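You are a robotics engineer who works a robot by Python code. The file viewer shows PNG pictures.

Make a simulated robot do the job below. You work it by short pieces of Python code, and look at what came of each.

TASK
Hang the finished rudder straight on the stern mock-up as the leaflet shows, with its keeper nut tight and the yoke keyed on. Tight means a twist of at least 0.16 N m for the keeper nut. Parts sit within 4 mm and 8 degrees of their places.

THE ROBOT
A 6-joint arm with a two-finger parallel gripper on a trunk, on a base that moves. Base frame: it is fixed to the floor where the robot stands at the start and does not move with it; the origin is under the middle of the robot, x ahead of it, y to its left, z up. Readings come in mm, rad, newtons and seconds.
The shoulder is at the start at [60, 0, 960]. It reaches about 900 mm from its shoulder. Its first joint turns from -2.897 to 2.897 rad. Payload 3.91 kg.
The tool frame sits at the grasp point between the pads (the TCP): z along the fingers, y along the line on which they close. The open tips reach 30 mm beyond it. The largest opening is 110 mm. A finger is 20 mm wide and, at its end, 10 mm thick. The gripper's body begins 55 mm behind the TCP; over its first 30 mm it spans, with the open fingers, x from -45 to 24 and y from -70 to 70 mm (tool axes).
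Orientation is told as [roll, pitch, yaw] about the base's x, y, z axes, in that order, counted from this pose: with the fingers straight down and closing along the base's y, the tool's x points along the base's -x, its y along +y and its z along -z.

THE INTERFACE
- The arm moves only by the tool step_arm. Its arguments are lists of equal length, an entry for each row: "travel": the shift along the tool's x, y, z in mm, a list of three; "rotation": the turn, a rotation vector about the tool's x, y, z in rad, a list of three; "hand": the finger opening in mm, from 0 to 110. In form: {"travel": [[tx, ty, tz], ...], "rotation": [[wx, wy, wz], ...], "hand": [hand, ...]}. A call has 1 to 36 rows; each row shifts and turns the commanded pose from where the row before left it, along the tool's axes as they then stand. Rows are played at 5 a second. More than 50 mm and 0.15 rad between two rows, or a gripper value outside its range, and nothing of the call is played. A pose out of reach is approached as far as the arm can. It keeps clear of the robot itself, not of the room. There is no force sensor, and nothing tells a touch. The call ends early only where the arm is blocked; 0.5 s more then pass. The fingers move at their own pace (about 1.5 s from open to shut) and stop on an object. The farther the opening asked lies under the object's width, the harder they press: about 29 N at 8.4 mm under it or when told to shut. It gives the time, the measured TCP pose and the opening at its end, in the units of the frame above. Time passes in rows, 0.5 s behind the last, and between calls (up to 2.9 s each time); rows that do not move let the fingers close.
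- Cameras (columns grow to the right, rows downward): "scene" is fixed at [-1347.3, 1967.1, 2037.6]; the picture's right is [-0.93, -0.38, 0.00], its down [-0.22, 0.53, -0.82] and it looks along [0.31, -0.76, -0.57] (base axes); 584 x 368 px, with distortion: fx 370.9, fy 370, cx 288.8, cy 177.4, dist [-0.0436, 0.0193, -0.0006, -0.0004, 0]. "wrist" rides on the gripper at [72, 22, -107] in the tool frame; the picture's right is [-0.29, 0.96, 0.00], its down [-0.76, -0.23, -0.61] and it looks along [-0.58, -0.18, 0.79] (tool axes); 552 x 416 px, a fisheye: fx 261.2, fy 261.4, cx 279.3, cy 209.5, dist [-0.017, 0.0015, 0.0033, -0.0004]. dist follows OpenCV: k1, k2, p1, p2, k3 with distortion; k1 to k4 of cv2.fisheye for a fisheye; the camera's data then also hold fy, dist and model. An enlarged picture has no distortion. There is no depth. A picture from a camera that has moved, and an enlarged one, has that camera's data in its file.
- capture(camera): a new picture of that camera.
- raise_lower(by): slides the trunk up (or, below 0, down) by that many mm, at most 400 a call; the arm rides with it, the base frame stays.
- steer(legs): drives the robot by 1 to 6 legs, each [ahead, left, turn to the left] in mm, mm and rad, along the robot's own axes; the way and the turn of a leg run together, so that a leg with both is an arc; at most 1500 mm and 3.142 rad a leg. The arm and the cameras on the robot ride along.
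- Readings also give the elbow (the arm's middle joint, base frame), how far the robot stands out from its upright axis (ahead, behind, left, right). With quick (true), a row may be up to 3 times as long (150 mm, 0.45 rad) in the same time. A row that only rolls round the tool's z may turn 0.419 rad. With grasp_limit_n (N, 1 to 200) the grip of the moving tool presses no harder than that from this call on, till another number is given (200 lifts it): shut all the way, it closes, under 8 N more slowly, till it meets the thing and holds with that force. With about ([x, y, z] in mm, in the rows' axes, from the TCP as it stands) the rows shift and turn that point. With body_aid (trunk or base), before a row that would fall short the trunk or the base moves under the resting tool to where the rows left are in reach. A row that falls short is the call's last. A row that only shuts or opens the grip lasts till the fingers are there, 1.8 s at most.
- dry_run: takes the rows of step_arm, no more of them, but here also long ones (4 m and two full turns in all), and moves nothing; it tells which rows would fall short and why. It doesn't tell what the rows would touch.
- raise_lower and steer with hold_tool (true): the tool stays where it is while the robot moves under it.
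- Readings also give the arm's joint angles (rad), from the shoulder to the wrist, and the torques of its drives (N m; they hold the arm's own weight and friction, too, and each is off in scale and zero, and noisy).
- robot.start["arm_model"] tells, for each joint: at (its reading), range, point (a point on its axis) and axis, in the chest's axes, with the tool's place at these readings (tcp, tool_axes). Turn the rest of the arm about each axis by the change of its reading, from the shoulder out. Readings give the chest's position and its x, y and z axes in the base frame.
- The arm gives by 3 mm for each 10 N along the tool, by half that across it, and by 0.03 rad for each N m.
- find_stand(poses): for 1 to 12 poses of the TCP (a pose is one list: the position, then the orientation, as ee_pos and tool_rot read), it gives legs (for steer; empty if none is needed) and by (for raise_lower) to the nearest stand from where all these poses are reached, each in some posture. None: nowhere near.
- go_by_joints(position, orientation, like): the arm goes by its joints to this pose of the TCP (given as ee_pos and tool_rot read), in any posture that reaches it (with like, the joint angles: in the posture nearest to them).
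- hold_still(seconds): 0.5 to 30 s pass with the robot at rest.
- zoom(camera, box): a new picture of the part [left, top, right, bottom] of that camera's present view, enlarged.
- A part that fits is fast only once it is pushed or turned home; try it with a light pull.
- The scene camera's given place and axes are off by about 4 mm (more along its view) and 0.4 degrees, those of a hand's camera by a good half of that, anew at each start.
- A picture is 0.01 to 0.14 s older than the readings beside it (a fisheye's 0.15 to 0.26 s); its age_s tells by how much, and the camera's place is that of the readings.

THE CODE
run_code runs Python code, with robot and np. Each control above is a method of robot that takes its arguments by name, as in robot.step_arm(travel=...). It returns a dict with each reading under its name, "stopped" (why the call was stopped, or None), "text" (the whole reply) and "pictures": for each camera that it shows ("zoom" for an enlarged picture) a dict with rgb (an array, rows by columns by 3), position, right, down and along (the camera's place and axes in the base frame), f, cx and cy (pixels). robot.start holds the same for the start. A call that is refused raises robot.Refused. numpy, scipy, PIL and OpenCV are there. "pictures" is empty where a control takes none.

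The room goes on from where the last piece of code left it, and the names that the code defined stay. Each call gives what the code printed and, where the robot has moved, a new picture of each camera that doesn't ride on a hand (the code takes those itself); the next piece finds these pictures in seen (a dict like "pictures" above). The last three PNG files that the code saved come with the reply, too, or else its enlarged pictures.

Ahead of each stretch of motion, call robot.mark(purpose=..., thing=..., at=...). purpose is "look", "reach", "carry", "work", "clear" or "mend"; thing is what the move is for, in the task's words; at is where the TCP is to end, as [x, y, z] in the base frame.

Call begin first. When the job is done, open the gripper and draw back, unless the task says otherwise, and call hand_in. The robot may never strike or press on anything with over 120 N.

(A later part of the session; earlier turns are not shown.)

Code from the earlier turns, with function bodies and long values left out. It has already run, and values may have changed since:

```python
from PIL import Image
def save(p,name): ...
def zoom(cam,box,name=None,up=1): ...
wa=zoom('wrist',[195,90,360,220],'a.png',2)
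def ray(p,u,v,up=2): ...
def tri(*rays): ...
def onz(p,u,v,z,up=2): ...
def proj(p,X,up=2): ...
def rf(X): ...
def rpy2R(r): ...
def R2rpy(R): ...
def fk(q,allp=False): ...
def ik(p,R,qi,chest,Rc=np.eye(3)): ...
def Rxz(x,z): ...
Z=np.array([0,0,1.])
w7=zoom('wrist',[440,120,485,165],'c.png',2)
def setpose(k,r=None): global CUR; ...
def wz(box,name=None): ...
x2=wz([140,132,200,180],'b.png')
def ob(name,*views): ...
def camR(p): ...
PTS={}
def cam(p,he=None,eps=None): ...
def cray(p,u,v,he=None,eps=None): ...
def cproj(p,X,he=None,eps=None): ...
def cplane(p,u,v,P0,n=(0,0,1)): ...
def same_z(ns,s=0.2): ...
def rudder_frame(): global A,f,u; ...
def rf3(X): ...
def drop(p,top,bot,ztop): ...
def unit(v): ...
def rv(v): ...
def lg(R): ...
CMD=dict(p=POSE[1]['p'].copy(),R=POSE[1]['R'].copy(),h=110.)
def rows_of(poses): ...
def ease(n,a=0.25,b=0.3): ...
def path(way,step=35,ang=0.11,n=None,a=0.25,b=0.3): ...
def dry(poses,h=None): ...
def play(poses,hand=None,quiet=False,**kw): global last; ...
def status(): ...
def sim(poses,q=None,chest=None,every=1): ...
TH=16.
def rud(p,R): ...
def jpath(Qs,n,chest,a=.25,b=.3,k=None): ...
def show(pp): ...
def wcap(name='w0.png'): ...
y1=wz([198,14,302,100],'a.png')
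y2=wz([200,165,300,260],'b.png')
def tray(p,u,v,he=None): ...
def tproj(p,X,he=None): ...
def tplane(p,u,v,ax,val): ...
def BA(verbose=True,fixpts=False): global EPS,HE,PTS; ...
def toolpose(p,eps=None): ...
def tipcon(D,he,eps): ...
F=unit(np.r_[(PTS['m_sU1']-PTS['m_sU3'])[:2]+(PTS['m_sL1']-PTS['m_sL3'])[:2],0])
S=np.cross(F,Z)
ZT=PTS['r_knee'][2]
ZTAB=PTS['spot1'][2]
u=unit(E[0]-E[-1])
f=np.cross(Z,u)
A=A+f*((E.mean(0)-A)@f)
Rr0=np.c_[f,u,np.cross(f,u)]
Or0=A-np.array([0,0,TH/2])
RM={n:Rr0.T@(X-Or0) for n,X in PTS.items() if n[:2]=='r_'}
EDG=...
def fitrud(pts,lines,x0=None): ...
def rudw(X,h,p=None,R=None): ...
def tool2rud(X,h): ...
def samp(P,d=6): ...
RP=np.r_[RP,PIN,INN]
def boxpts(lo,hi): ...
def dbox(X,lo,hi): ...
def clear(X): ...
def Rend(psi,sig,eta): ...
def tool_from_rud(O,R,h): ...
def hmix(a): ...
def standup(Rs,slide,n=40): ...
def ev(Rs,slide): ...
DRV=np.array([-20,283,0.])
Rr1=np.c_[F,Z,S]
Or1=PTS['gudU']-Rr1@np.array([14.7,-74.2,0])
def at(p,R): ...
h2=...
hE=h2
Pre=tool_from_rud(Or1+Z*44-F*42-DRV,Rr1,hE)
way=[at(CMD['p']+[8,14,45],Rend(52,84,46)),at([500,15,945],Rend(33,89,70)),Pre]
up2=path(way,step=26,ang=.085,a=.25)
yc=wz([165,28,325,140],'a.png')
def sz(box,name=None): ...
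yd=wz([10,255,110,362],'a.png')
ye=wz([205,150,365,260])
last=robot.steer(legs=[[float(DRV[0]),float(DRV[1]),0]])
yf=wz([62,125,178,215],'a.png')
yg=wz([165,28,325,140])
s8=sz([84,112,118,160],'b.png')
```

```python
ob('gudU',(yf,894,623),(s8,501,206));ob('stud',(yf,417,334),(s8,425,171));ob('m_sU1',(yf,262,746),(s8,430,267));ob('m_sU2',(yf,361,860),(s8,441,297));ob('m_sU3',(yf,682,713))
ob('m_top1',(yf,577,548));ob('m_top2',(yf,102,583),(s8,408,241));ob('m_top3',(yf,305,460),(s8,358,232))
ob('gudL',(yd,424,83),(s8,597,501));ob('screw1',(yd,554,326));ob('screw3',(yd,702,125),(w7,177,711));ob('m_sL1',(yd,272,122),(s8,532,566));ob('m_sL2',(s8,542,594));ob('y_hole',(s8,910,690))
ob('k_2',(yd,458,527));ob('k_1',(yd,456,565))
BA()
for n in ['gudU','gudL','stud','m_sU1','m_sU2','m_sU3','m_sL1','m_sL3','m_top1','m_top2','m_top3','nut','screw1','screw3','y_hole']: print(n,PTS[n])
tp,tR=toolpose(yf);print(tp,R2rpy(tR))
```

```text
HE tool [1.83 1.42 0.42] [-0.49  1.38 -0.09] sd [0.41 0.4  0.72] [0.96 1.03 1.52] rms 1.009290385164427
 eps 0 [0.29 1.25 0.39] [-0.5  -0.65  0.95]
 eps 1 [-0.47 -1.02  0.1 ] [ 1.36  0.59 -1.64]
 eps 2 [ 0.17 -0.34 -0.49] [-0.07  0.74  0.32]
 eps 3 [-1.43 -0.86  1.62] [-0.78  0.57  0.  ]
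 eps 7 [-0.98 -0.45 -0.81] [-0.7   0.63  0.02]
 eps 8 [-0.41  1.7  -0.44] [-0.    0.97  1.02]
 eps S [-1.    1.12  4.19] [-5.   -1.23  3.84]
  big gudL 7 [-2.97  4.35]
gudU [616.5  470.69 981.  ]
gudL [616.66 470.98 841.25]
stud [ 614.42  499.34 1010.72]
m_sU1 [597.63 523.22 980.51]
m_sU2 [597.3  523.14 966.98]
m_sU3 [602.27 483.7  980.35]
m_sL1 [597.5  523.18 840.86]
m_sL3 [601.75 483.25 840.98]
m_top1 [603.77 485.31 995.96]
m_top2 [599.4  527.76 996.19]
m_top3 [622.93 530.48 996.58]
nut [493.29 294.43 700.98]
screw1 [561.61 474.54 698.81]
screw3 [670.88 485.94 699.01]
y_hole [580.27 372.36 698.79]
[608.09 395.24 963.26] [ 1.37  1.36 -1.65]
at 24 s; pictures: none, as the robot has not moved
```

```python
def rebuild_model():
    global A,ZT,ZTAB,u,f,Rr0,Or0,RM,EDG
    A=PTS['r_shF'].copy();ZT=PTS['r_knee'][2];ZTAB=PTS['spot1'][2]
    E=np.array([cplane(y1,326,2,ZT),cplane(y1,376,335,ZT),cplane(y1,415,582,ZT),cplane(y1,489,1100,ZT),cplane(y2,491,2,ZT),cplane(y2,562,465,ZT),cplane(y2,643,1024,ZT)])
    u=unit(E[0]-E[-1]);f=np.cross(Z,u);A=A+f*((E.mean(0)-A)@f);A[2]=ZT
    Rr0=np.c_[f,u,np.cross(f,u)];Or0=A-np.array([0,0,TH/2])
    RM={n:Rr0.T@(X-Or0) for n,X in PTS.items() if n[:2]=='r_'}
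    EDG={'front':(np.array([0,0,-8.]),np.array([0,1.,0])),'aft':(RM['r_knee'],np.array([0,1.,0])),'slope':(RM['r_knee'],unit(RM['r_knee2']-RM['r_knee']))}
rebuild_model()
for n,q in [('r_e1',(462,856)),('r_e2',(435,866)),('r_e3',(402,877)),('r_e4',(379,885)),('r_e5',(351,894)),('r_e6',(328,903))]: RM[n]=Rr0.T@(cplane(wa,*q,ZT)-Or0)
RM['r_st6']=Rr0.T@(cplane(x2,77,753,ZT)-Or0)
print({n:RM[n].round(1) for n in ('r_tipU','r_tipL','r_sU1','r_sU3','r_sU4','r_knee','r_e1','r_e5','r_st6')})
WP=[('r_sU1',yg,362,626),('r_sU3',yg,884,380),('r_sU4',yg,891,577),('r_tipU',yg,337,975),('r_knee',yg,974,866)]
WL=[('front',yg,225,2),('front',yg,499,1101),('aft',yg,975,2),('front',ye,75,2),('front',ye,301,909)]
h3=fitrud(WP,WL)
SP=[('r_tipU',544,135),('r_tipL',642,449),('r_st1',682,413),('r_st2',691,446),('r_st3',700,472),('r_st4',710,505),('r_st5',718,533),('r_st6',728,565),('r_e3',940,304),('r_e4',948,332),('r_e5',955,361),('r_e6',963,388),('r_sL3',706,297),('r_sL4',712,318)]
for n,a,b in SP: print(n,cproj(s8,rudw(RM[n],h3,tp,tR))[0]-[a,b])
print('tips',rudw(RM['r_tipU'],h3,tp,tR),rudw(RM['r_tipL'],h3,tp,tR))
print('scene sens',cproj(s8,PTS['gudL']+S)-cproj(s8,PTS['gudL']),cproj(s8,PTS['gudL']+F)-cproj(s8,PTS['gudL']),cproj(s8,PTS['gudL']+Z)-cproj(s8,PTS['gudL']))
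print(cproj(s8,PTS['gudU'])-[501,206],cproj(s8,PTS['gudL'])-[597,501])
Image.fromarray(yg['rgb']).resize((1104,1104),Image.LANCZOS).save('a.png')
```

```text
{'r_tipU': array([  14.7, -103.2,    1.1]), 'r_tipL': array([  14.6, -253.4,    0.8]), 'r_sU1': array([  1.2, -73.3,  -9.1]), 'r_sU3': array([-37.6, -61.9,  -8.3]), 'r_sU4': array([-37.6, -73.5,  -7.8]), 'r_knee': array([-43.6, -94.8,  -8. ]), 'r_e1': array([-175.4, -244.5,   -8. ]), 'r_e5': array([-174.8, -304.2,   -8. ]), 'r_st6': array([  -6. , -319.4,   -8. ])}
t [-4.23 -1.09 -1.93] rot deg [-0.53  2.43 -1.32] sd [0.08 0.12 0.39] [0.38 0.33 0.07] res [-0.6  1.2  0.2  0.5  1.3 -0.1  0.  -1.3  1.6 -0.8 -0.4 -1.   1.9  1.3  0.9]
r_tipU [-6.63  5.39]
r_tipL [-3.8   6.84]
r_st1 [-1.61  3.86]
r_st2 [-0.69  3.14]
r_st3 [-0.92  5.61]
r_st4 [-1.03  4.  ]
r_st5 [-0.15  4.24]
r_st6 [-0.18  3.15]
r_e3 [3.68 8.73]
r_e4 [2.31 4.86]
r_e5 [2.76 5.3 ]
r_e6 [2.3  2.59]
r_sL3 [-4.76  3.43]
r_sL4 [-1.25  4.4 ]
tips [[623.52 437.24 995.17]] [[623.44 437.68 844.94]]
scene sens [[-1.96 -0.32]] [[-1.58  1.1 ]] [[-0.67 -2.04]]
[[-3.38  0.86]] [[-3.51  0.01]]
at 24 s; pictures: a.png
```

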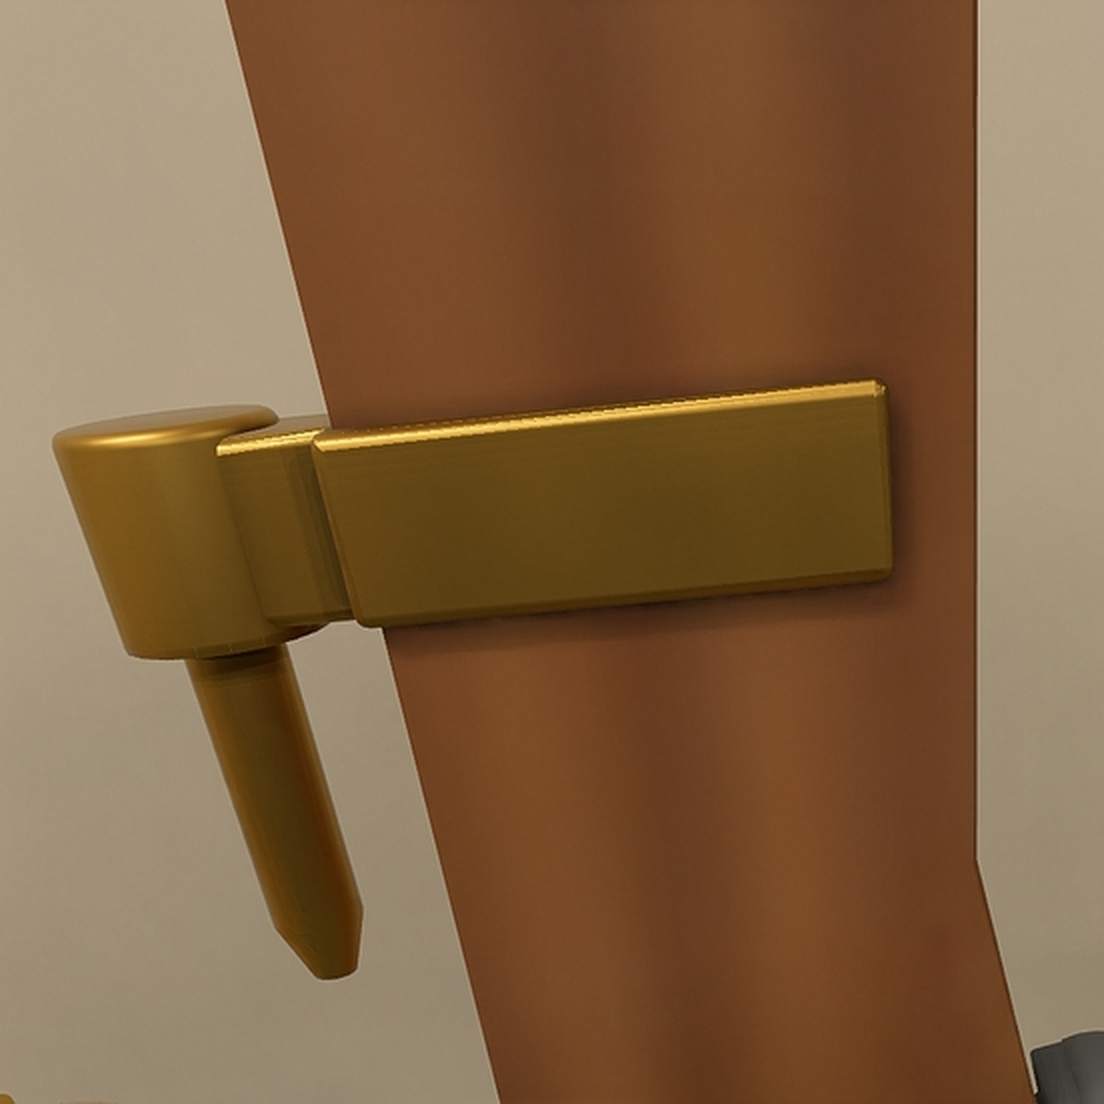

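```python
F=unit(np.r_[(PTS['m_sU1']-PTS['m_sU3'])[:2]+(PTS['m_sL1']-PTS['m_sL3'])[:2]+(PTS['m_top2']-PTS['m_top1'])[:2],0]);S=np.cross(F,Z);print(np.degrees(np.arctan2(-F[0],F[1])),np.degrees(np.arctan2(-(PTS['screw3']-PTS['screw1'])[1],(PTS['screw3']-PTS['screw1'])[0])))
F=unit([-np.sin(np.radians(6.15)),np.cos(np.radians(6.15)),0]);S=np.cross(F,Z);Rr1=np.c_[F,Z,S]
CMD.update(p=tp,R=tR)
GU=PTS['gudU'].copy();GU[:2]=(PTS['gudU'][:2]*2+PTS['gudL'][:2])/3
PU=np.array([14.7,-103.2,0.5])
def hang(dF,dS,tipz,h): return tool_from_rud(GU+F*dF+S*dS+Z*tipz-Rr1@PU,Rr1,h)
tg=hang(-14,0.3,12.6,h3);print(tg[0]-tp,lg(tg[1]@tR.T))
robot.mark(purpose='carry',thing='rudder',at=hang(0,0,-29,h3)[0].round(1).tolist())
play(path([tg],step=6))
setpose(9)
yi=wz([105,100,250,235],'a.png')
s9=sz([92,138,108,154],'b.png');s10=sz([88,120,104,136],'c.png')
```

```text
6.208519569591422 -5.952673856413467
[-5.02 19.76 -1.34] [-0.    0.   -0.01]
t 25.1 stopped None pos [601.  413.7 960.8] err [-2.07 -1.31 -1.13] rot err mrad [-1.91  0.28 -1.95] grip 55.5
   q [0.36 0.61 0.   2.   2.6  1.06 0.05] tau [  1.38 -16.62   0.04  -5.71   0.39   2.1   -0.17] chest [31.2, 509.1, 960.0]
at 25 s; pictures: scene, a.png, b.png, c.png
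```

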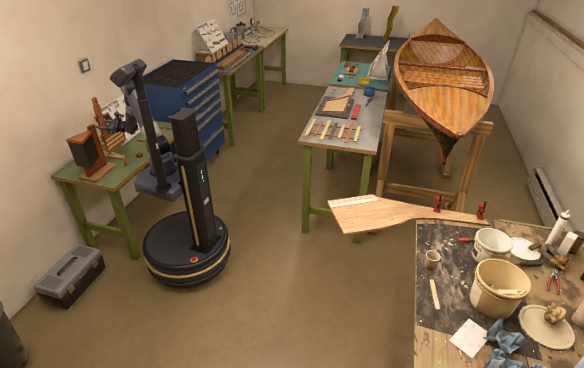

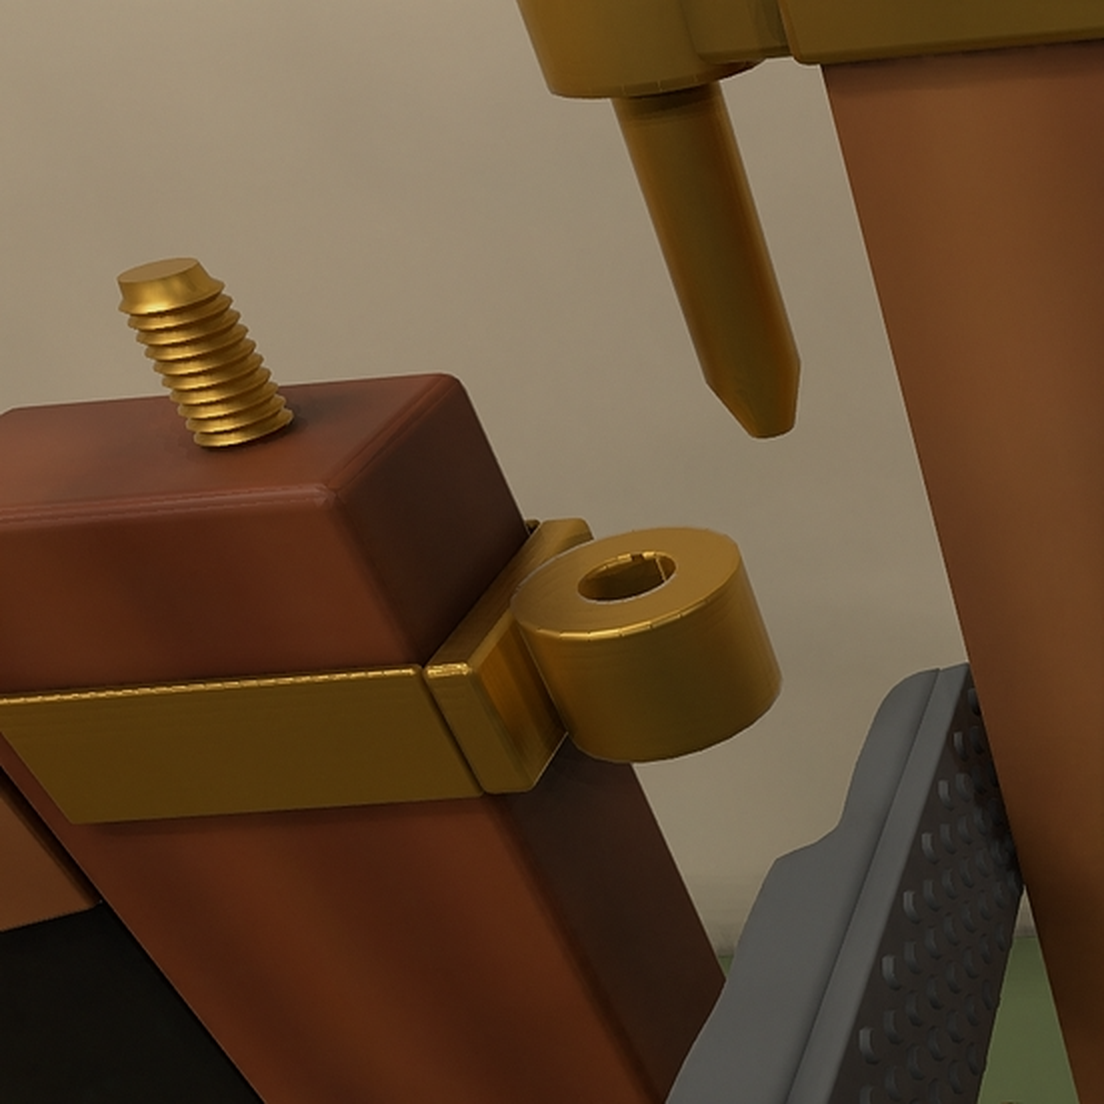

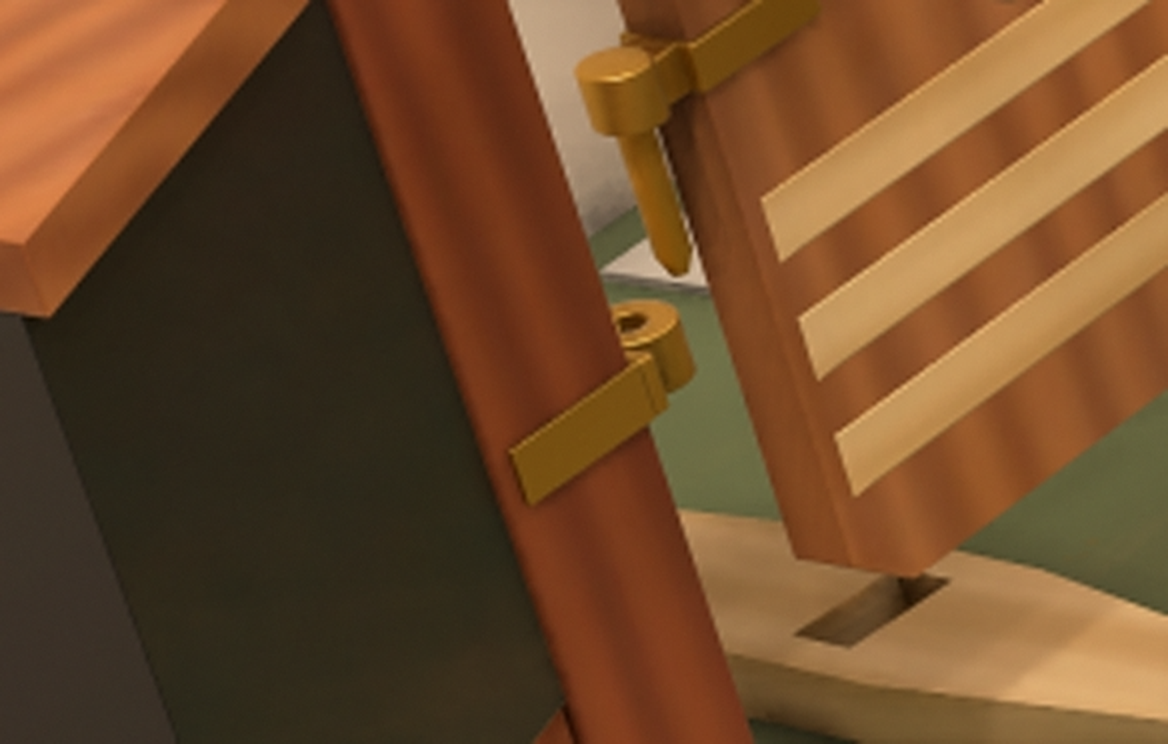

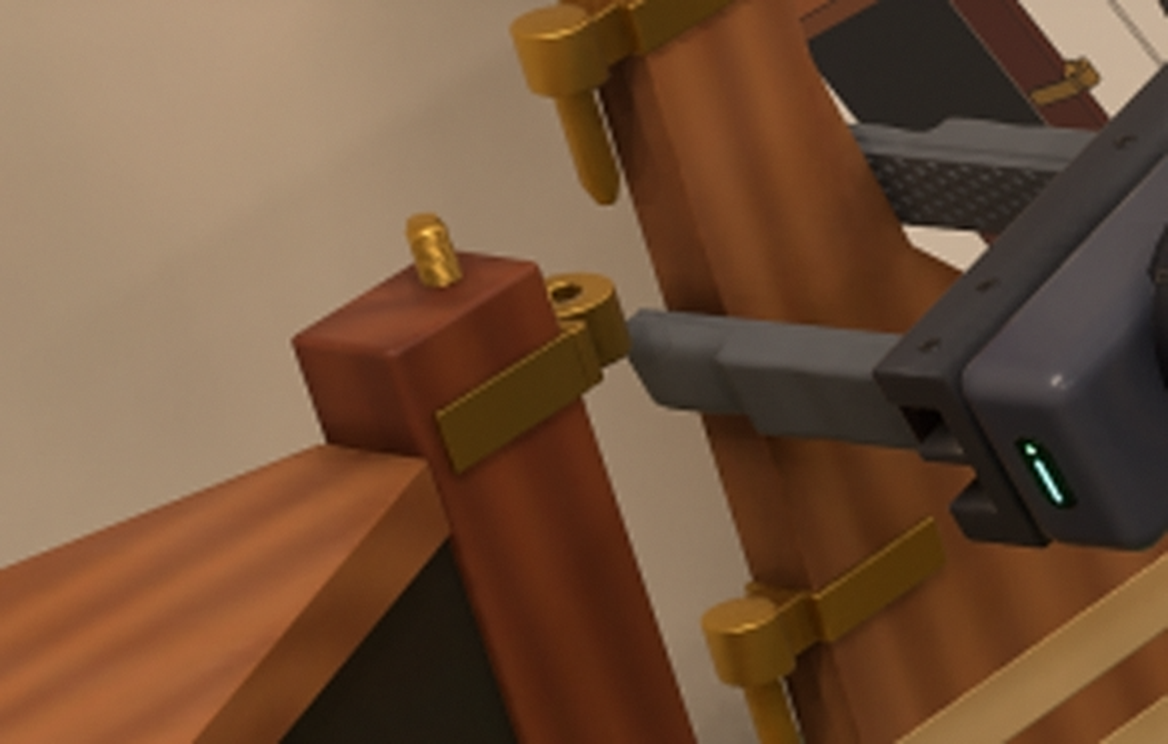

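```python
ob('gudU',(yi,627,577),(s10,569,292));ob('stud',(yi,158,271),(s10,423,220));ob('m_sU2',(yi,72,823),(s10,456,473));ob('m_sU3',(yi,421,668));ob('m_top1',(yi,328,493));ob('m_sU1',(s10,436,412))
ob('gudL',(s9,634,321));ob('m_sL1',(s9,510,451));ob('m_sL2',(s9,529,506));ob('m_top2',(s10,394,356));ob('m_top3',(s10,292,341))
BA()
tp,tR=toolpose(yi);print(tp-CMD['p'],lg(tR@CMD['R'].T)*1000)
GU=PTS['gudU'].copy();GL=PTS['gudL'].copy()
loc=lambda X,G:(np.ravel(X)-G)@np.c_[F,S,Z]
X,e=tri(cray(yi,774,432),cray(s10,607,200));print('tipU tri',loc(X,GU),e)
print('tipU model',loc(rudw(RM['r_tipU'],h3,tp,tR),GU),'tipL model',loc(rudw(RM['r_tipL'],h3,tp,tR),GL))
for n,p,a,b in [('gudU',s10,569,292),('gudL',s9,634,321),('m_sL1',s9,510,451),('m_sL2',s9,529,506),('m_sU1',s10,436,412),('stud',s10,423,220)]: print(n,cproj(p,PTS[n])[0]-[a,b])
SP=[('r_tipU',s10,607,200),('r_tipL',s9,679,272),('r_st1',s9,761,200),('r_st2',s9,780,263),('r_st3',s9,798,318),('r_st4',s9,818,381),('r_st5',s9,835,434),('r_st6',s9,855,497),('r_sL3',s10,933,517),('r_sL4',s10,946,559)]
for n,p,a,b in SP: print(n,cproj(p,rudw(RM[n],h3,tp,tR))[0]-[a,b])
for n,X,p,a,b in [('bossU',[14.7,-61,0],s10,549,22),('bossL',[14.7,-200.7,0],s10,740,613),('bossL',[14.7,-200.7,0],s9,614,64)]: print(n,cproj(p,rudw(X,h3,tp,tR))[0]-[a,b])
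print('sens',[cproj(s9,GL+d)[0]-cproj(s9,GL)[0] for d in (F,S,Z)])
print('finger',[loc(tp+tR@np.array(v),GU) for v in ([10,-27.8,30],[10,-27.8,10],[10,-37.8,20])])
print('gud bottom',drop(yi,(600,638),(650,761),GU[2]),drop(yi,(421,668),(482,796),PTS['m_sU3'][2]))
```

```text
HE tool [2.1  1.64 0.5 ] [-0.17  1.11 -1.19] sd [0.39 0.38 0.69] [0.95 1.   1.44] rms 1.0806158382475968
 eps 0 [0.36 1.31 0.46] [-0.49 -0.56  1.07]
 eps 1 [-0.74 -0.75  0.25] [ 1.42  0.54 -1.49]
 eps 2 [ 0.16 -0.23 -0.57] [0.   0.74 0.36]
 eps 3 [-1.47 -0.78  1.51] [-0.78  0.56  0.01]
 eps 7 [-1.17 -0.26 -0.73] [-0.45  0.73  0.2 ]
 eps 8 [-0.96  2.67 -0.94] [-0.2   0.97  1.1 ]
 eps 9 [ 0.47 -2.42  0.19] [-0.18  0.24  0.03]
 eps S [-3.    1.29  4.34] [-5.12 -1.12  4.54]
  big gudL 7 [-3.71  5.18]
[-0.46 -2.22 -0.83] [-1.42  0.11 -2.43]
tipU tri [-17.58   0.18  12.77] [0.16 0.16]
tipU model [-17.02   0.72  12.15] tipL model [-17.54   0.19   1.81]
gudU [-0.93 -1.04]
gudL [-2.71 -1.39]
m_sL1 [ 0.52 -0.84]
m_sL2 [ 1.07 -0.32]
m_sU1 [1.61 2.28]
stud [0.79 0.58]
r_tipU [-2.74  4.13]
r_tipL [3.89 2.63]
r_st1 [ 5.74 -2.65]
r_st2 [ 6.86 -2.11]
r_st3 [ 6.64 -1.07]
r_st4 [ 6.69 -2.3 ]
r_st5 [7.69 0.27]
r_st6 [ 7.87 -1.91]
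r_sL3 [1.24 0.49]
r_sL4 [7.28 1.8 ]
bossU [0.08 0.22]
bossL [1.9  0.06]
bossL [ 2.1  -1.54]
sens [array([-3.14,  2.16]), array([-3.85, -0.64]), array([-1.32, -4.01])]
finger [array([-27.86,  10.58, -16.95]), array([-27.8 ,  -9.4 , -16.07]), array([-18.06,   0.52, -18.63])]
gud bottom (np.float64(13.14917705626317), array([0.12, 0.12])) (np.float64(13.807963597823687), array([0.25, 0.25]))
at 25 s; pictures: none, as the robot has not moved
```

```python
def nudge(dF,dS,dZ,rot=(0,0,0),about=None,base=None):
    p,R=base or (CMD['p'],CMD['R']);M=np.c_[F,S,Z];dR=rv(M@np.array(rot,float));c=p if about is None else about
    return c+dR@(p-c)+M@np.array([dF,dS,dZ],float),dR@R
tipU=GU-F*17.4+Z*12.5
tg=nudge(17.2,-0.3,0.2,(0.004,0,0),tipU)
print('lower tip shift',np.cross(F*0.004,-150*Z)@S)
play(path([tg],step=5))
setpose(10)
yj=wz([125,90,255,220],'a.png')
s11=sz([92,138,108,154],'b.png');s12=sz([88,120,104,136],'c.png')
```

```text
lower tip shift -0.6000000000000001
t 26.5 stopped None pos [598.9 430.9 960.1] err [-1.91 -1.16 -2.1 ] rot err mrad [-1.49 -3.7  -1.95] grip 55.5
   q [0.31 0.6  0.   2.03 2.65 1.06 0.02] tau [  0.83 -15.67   0.02  -5.67   0.44   2.18  -0.2 ] chest [31.3, 509.2, 960.0]
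at 27 s; pictures: scene, a.png, b.png, c.png
```

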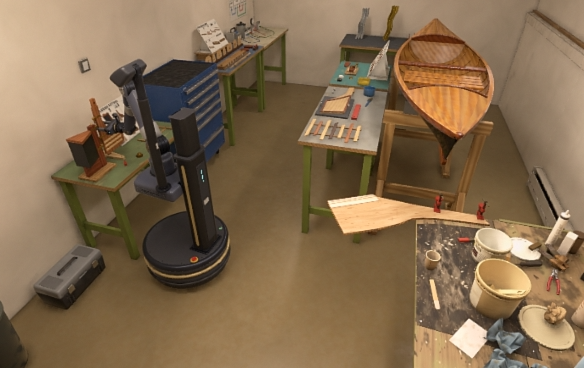

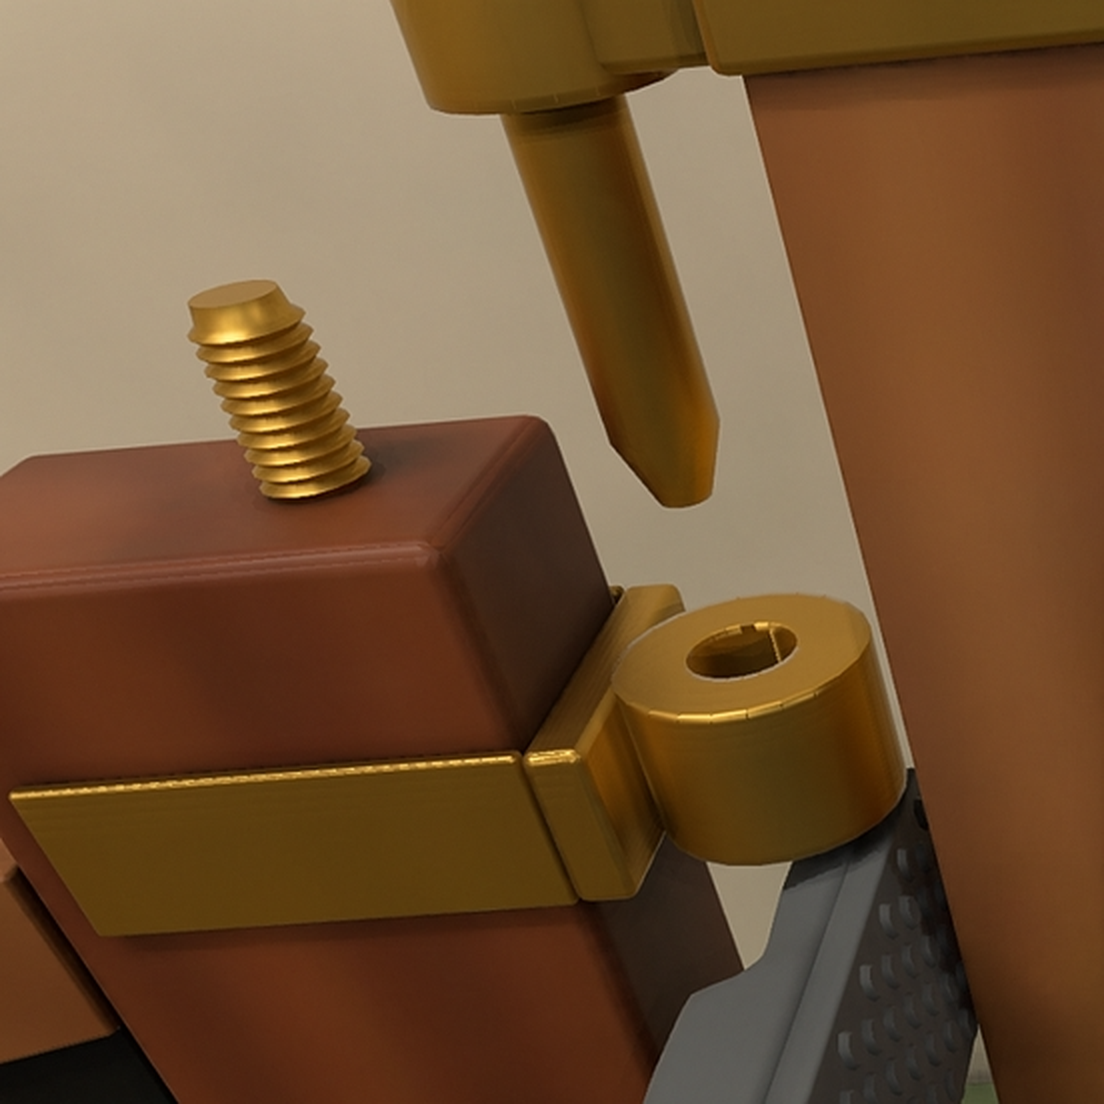

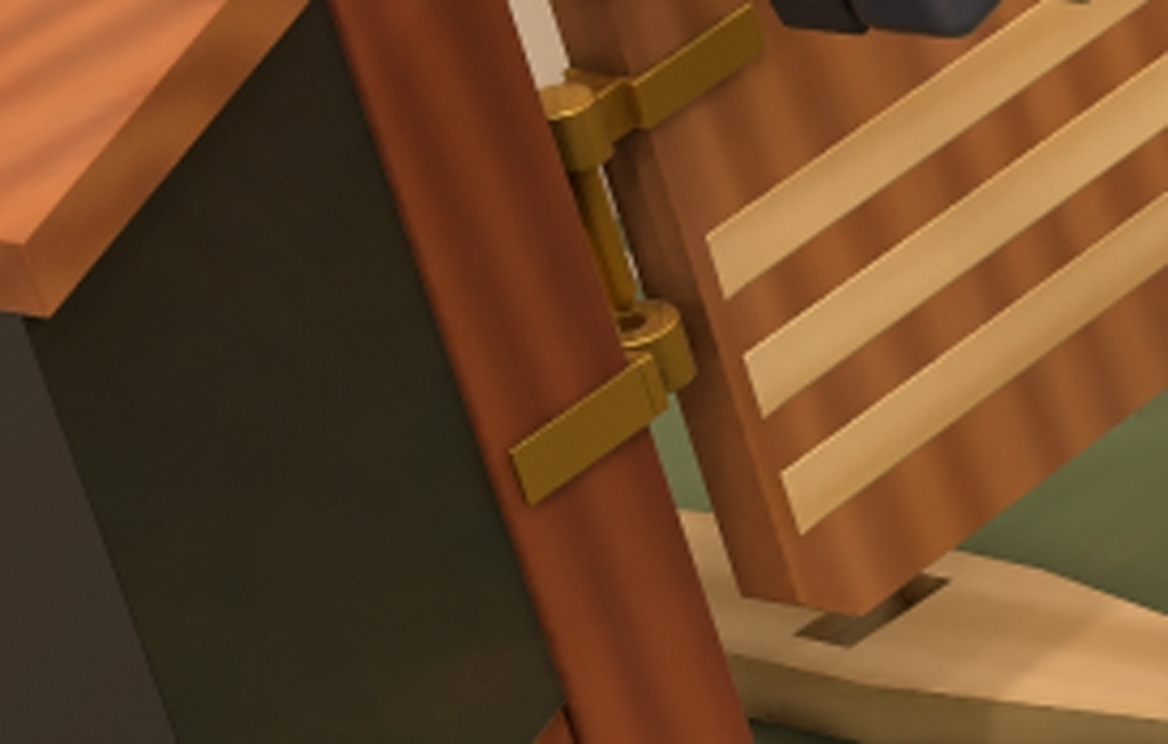

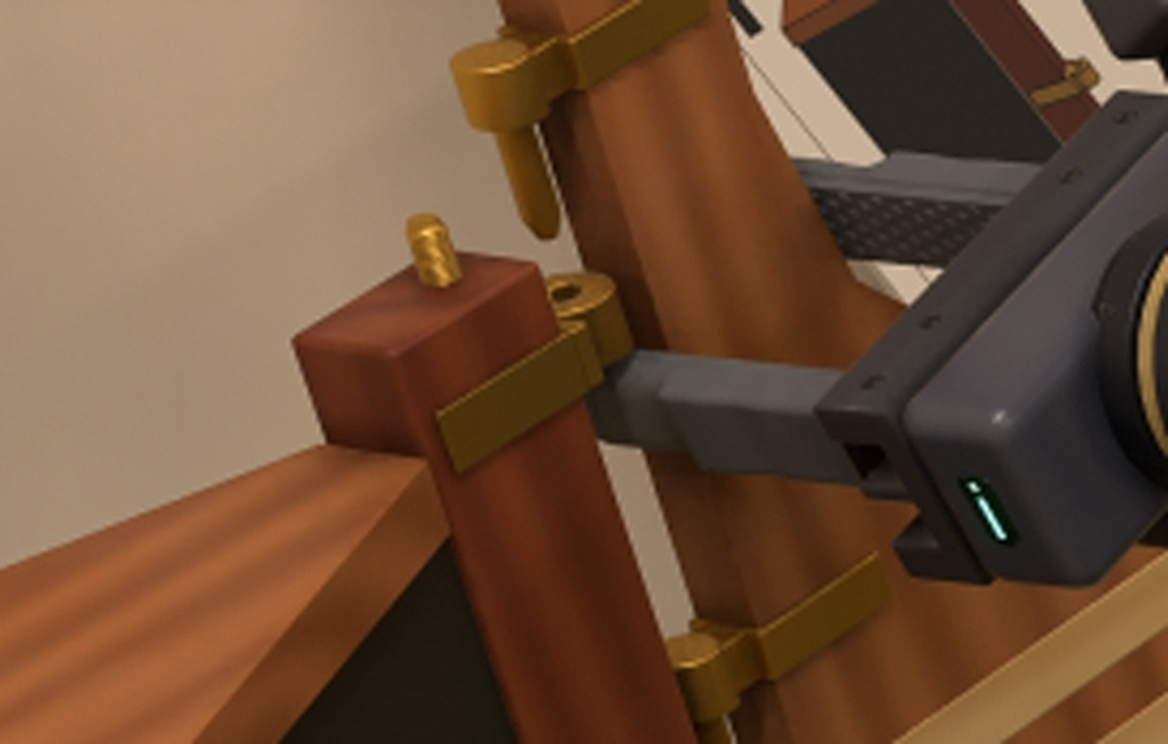

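```python
robot.mark(purpose='carry',thing='rudder',at=(CMD['p']-Z*42).round(1).tolist())
play(path([nudge(0,-1.1,-1),nudge(0,-1.2,-19)],step=3.0))
setpose(11)
yk=wz([125,40,325,220],'a.png')
s11=sz([92,138,108,154],'b.png')
```

```text
t 28.6 stopped None pos [598.5 430.8 946.5] err [-1.11 -1.14  3.3 ] rot err mrad [  0.89 -12.3   -1.04] grip 55.5
   q [ 0.31  0.65  0.    2.03  2.67  1.12 -0.01] tau [ 1.41 -9.29  0.01 -1.4  -0.06 -0.87 -0.37] chest [31.6, 508.7, 959.9]
at 29 s; pictures: scene, a.png, b.png
```

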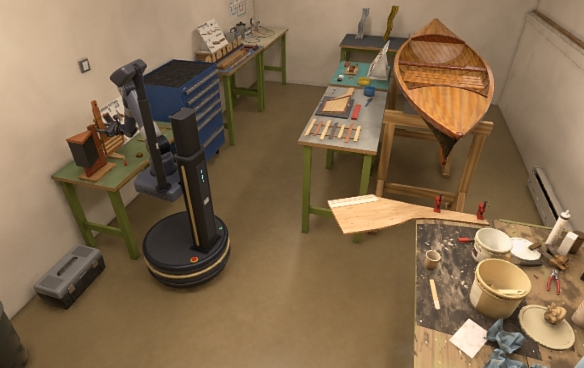

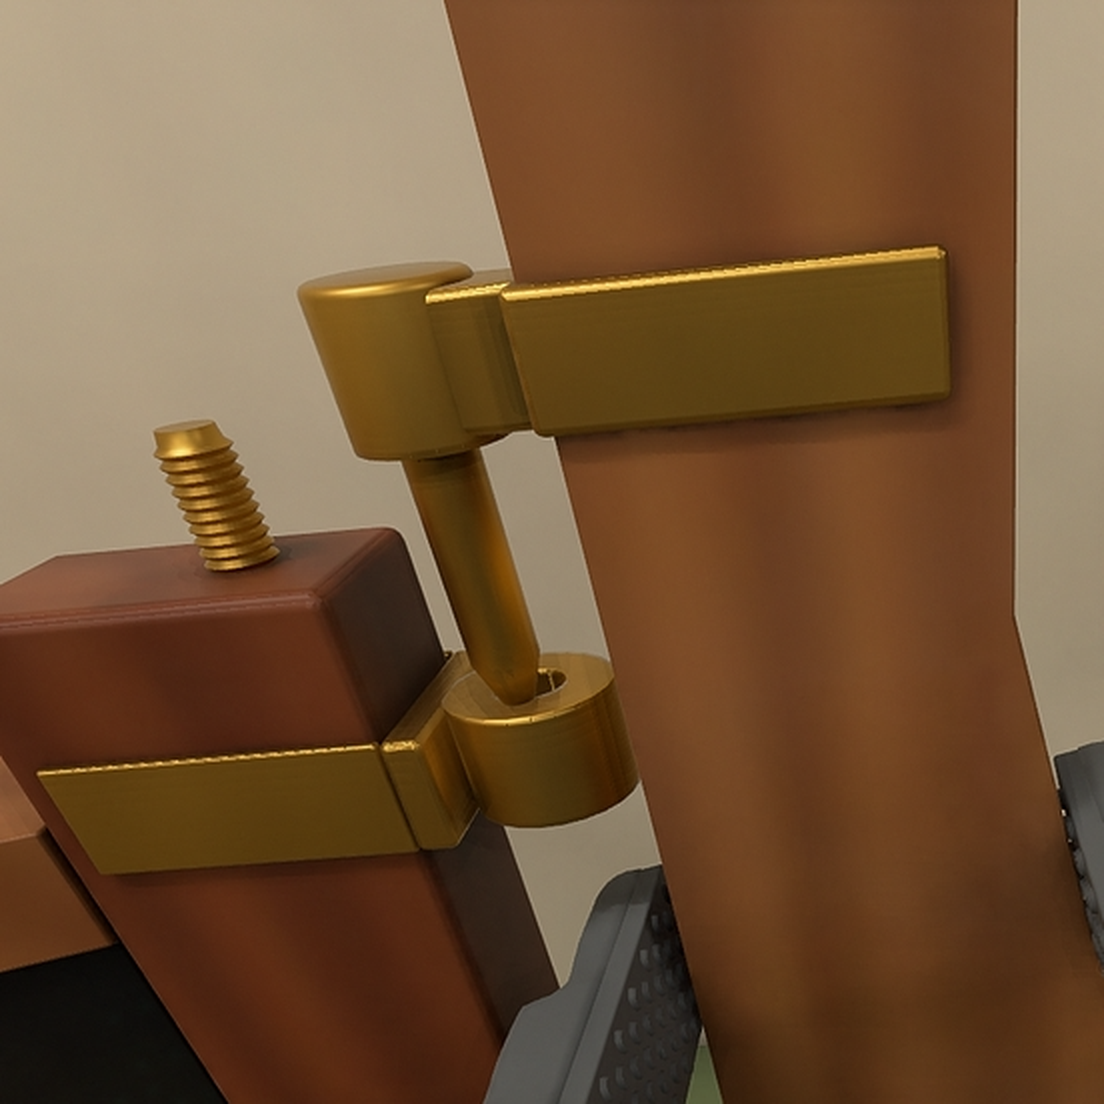

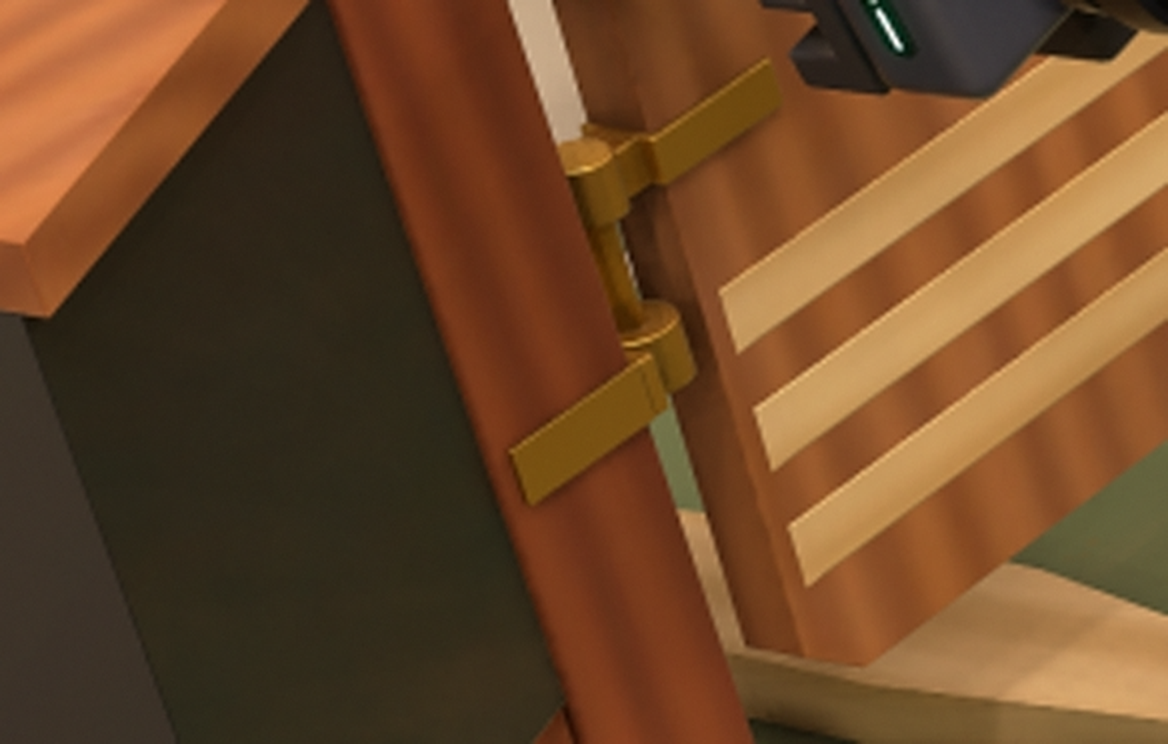

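```python
yl=wz([175,112,225,162],'a.png')
s12=sz([88,120,104,136],'c.png')
ob('gudU',(yj,742,650));ob('stud',(yj,233,294),(yk,185,427));ob('m_sU1',(yj,10,797),(yk,36,772));ob('m_sU2',(yj,102,937),(yk,102,874));ob('m_sU3',(yj,521,755),(yk,379,745));ob('m_top1',(yj,433,550),(yk,317,599))
BA(False)
GU=PTS['gudU'].copy();GL=PTS['gudL'].copy()
print('pose10 tri',loc(tri(cray(yj,688,500),cray(s10,546,235))[0],GU),'model',loc(rudw(RM['r_tipU'],h3,*toolpose(yj)),GU),loc(rudw(RM['r_tipL'],h3,*toolpose(yj)),GL))
h4=fitrud([('r_sU1',yk,537,435),('r_sU3',yk,945,247),('r_sU4',yk,951,398),('r_tipU',yk,517,698),('r_knee',yk,1014,617)],[('front',yk,444,2),('front',yk,720,1101),('aft',yk,1016,2)])
print('now plane',loc(cplane(yk,517,698,GU[2]),GU),'model',loc(rudw(RM['r_tipU'],h4,*toolpose(yk)),GU),loc(rudw(RM['r_tipL'],h4,*toolpose(yk)),GL),cproj(yk,GU))
print(toolpose(yk)[0]-toolpose(yj)[0],lg(toolpose(yk)[1]@toolpose(yj)[1].T)*1000)
```

```text
pose10 tri [ 0.73 -0.06 13.12] model [ 1.04 -0.49 12.56] [ 0.63 -0.92  2.29]
t [-4.45 -0.94 -1.12] rot deg [-0.13  4.05 -1.03] sd [0.11 0.15 0.53] [0.47 0.45 0.1 ] res [ 0.5  0.1  0.6 -0.7 -0.6 -0.5 -0.4  0.3 -1.4  1.3 -0.2 -0.9 -0.3]
now plane [ 0.69 -4.26  0.  ] model [ 1.64 -1.94 -0.95] [  2.2    2.94 -11.13] [[531.77 683.16]]
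[ -0.53   0.67 -14.29] [ 1.85 -9.16  0.58]
at 29 s; pictures: a.png, c.png
```

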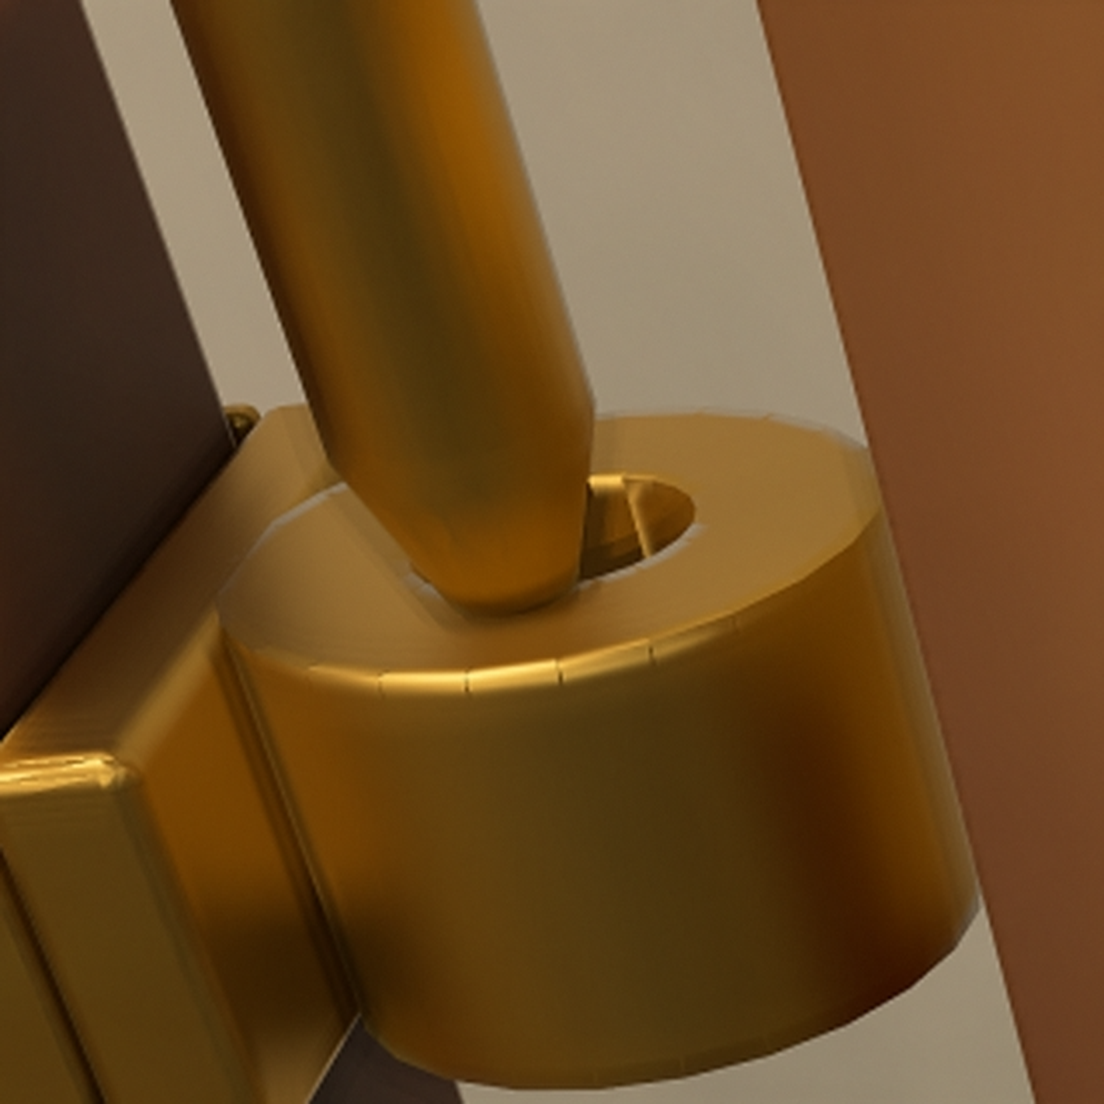

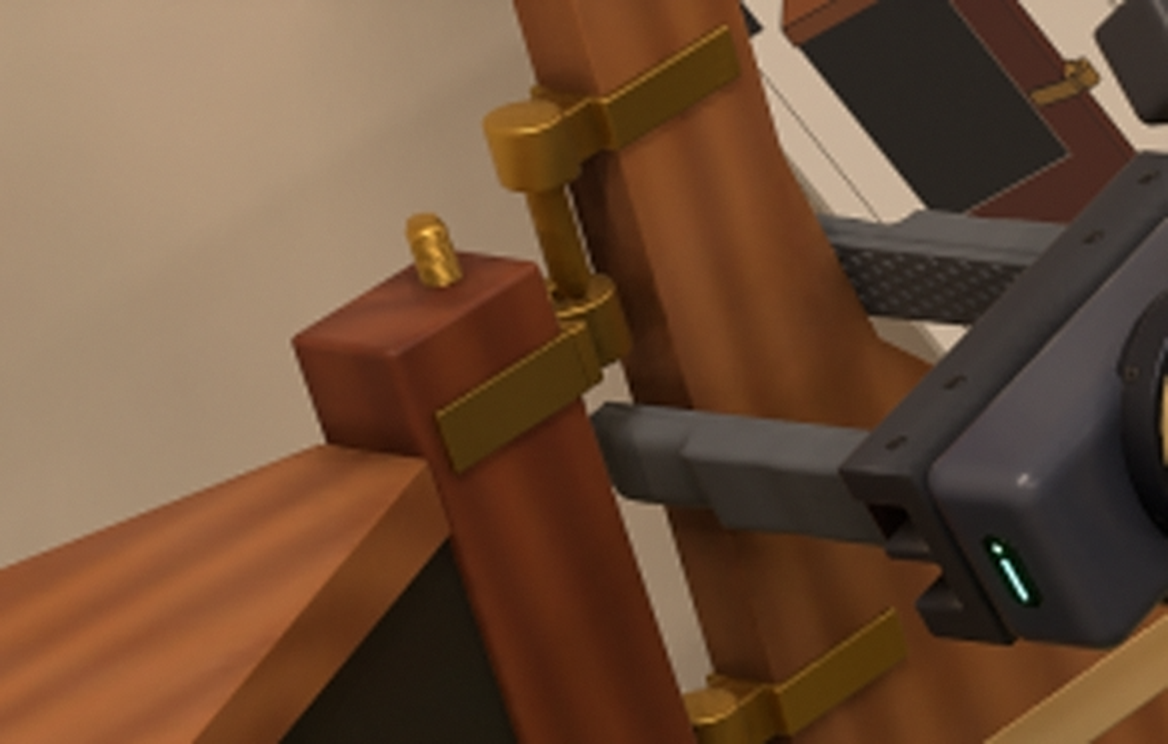

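```python
robot.mark(purpose='mend',thing='rudder',at=nudge(-0.9,2.4,7)[0].round(1).tolist())
play(path([nudge(-0.1,0.2,5.5),nudge(-0.9,2.4,7)],step=3.0))
setpose(12)
yl2=wz([175,112,225,162],'a.png')
s13=sz([88,120,104,136],'c.png')
```

```text
t 29.8 stopped None pos [600.1 429.8 947.8] err [-2.  -1.5 -2.4] rot err mrad [-1.51  5.06  1.1 ] grip 55.5
   q [0.31 0.63 0.   2.03 2.66 1.08 0.01] tau [  1.21 -16.56  -0.07  -5.83   0.74   2.31  -0.32] chest [32.3, 508.7, 960.7]
at 30 s; pictures: scene, a.png, c.png
```

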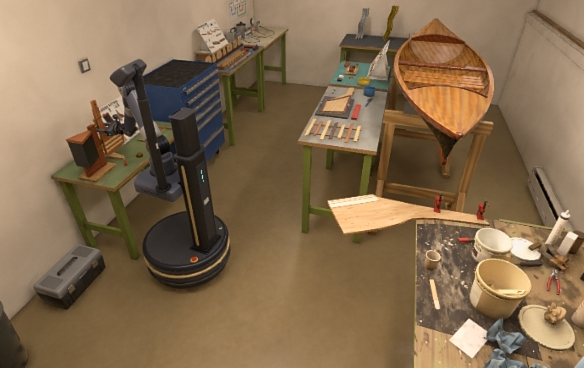

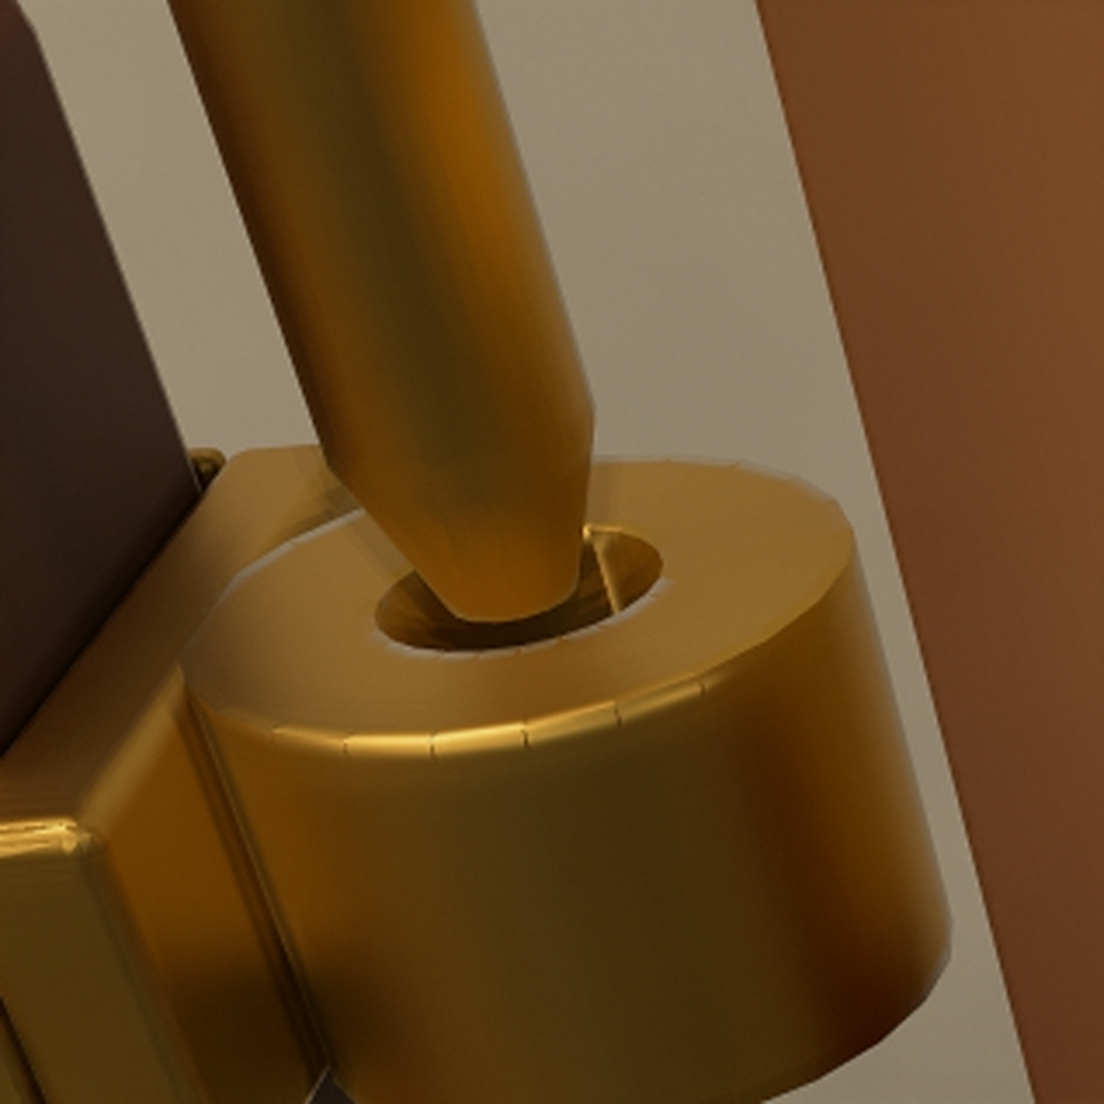

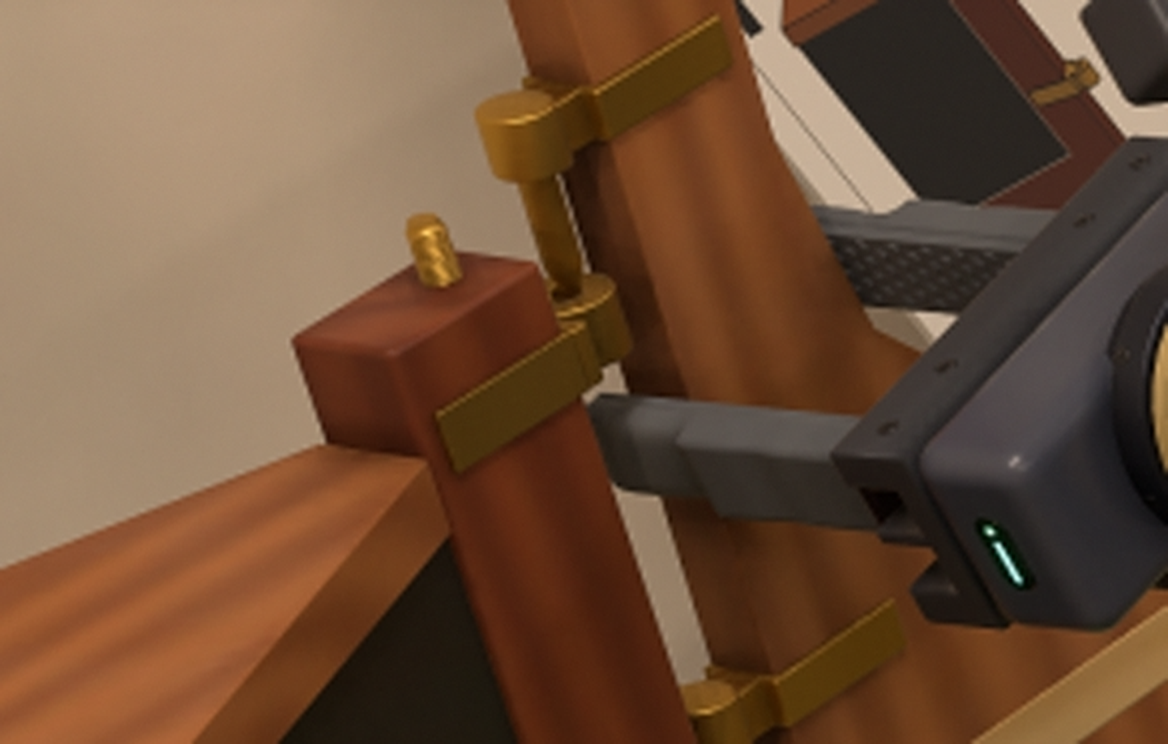

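```python
robot.mark(purpose='carry',thing='rudder',at=nudge(0,0.4,-31)[0].round(1).tolist())
play(path([nudge(0,0.5,-7)],step=3.0,b=0.1))
if last['joint torques'][5]>1.2:
    play(path([nudge(0,0,-24)],step=4.5,a=.1,b=.4))
setpose(13)
ym=wz([120,30,280,170],'a.png')
s14=sz([84,116,124,166],'c.png')
```

```text
t 30.7 stopped None pos [601.2 431.8 943. ] err [-1.39  0.45 -0.2 ] rot err mrad [-5.06  0.63 -0.38] grip 55.5
   q [ 0.31  0.66  0.    2.02  2.67  1.1  -0.01] tau [  2.22 -15.63   0.08  -4.79   0.73   1.52  -0.17] chest [32.4, 508.9, 960.7]
t 32.5 stopped None pos [601.1 431.  919.3] err [-1.49 -0.35  0.1 ] rot err mrad [-6.35 -2.14  2.94] grip 55.5
   q [ 0.31  0.73  0.    2.02  2.68  1.17 -0.04] tau [  3.42 -14.94  -0.05  -4.48   1.05   1.26  -0.08] chest [32.2, 509.0, 960.8]
at 33 s; pictures: scene, a.png, c.png
```

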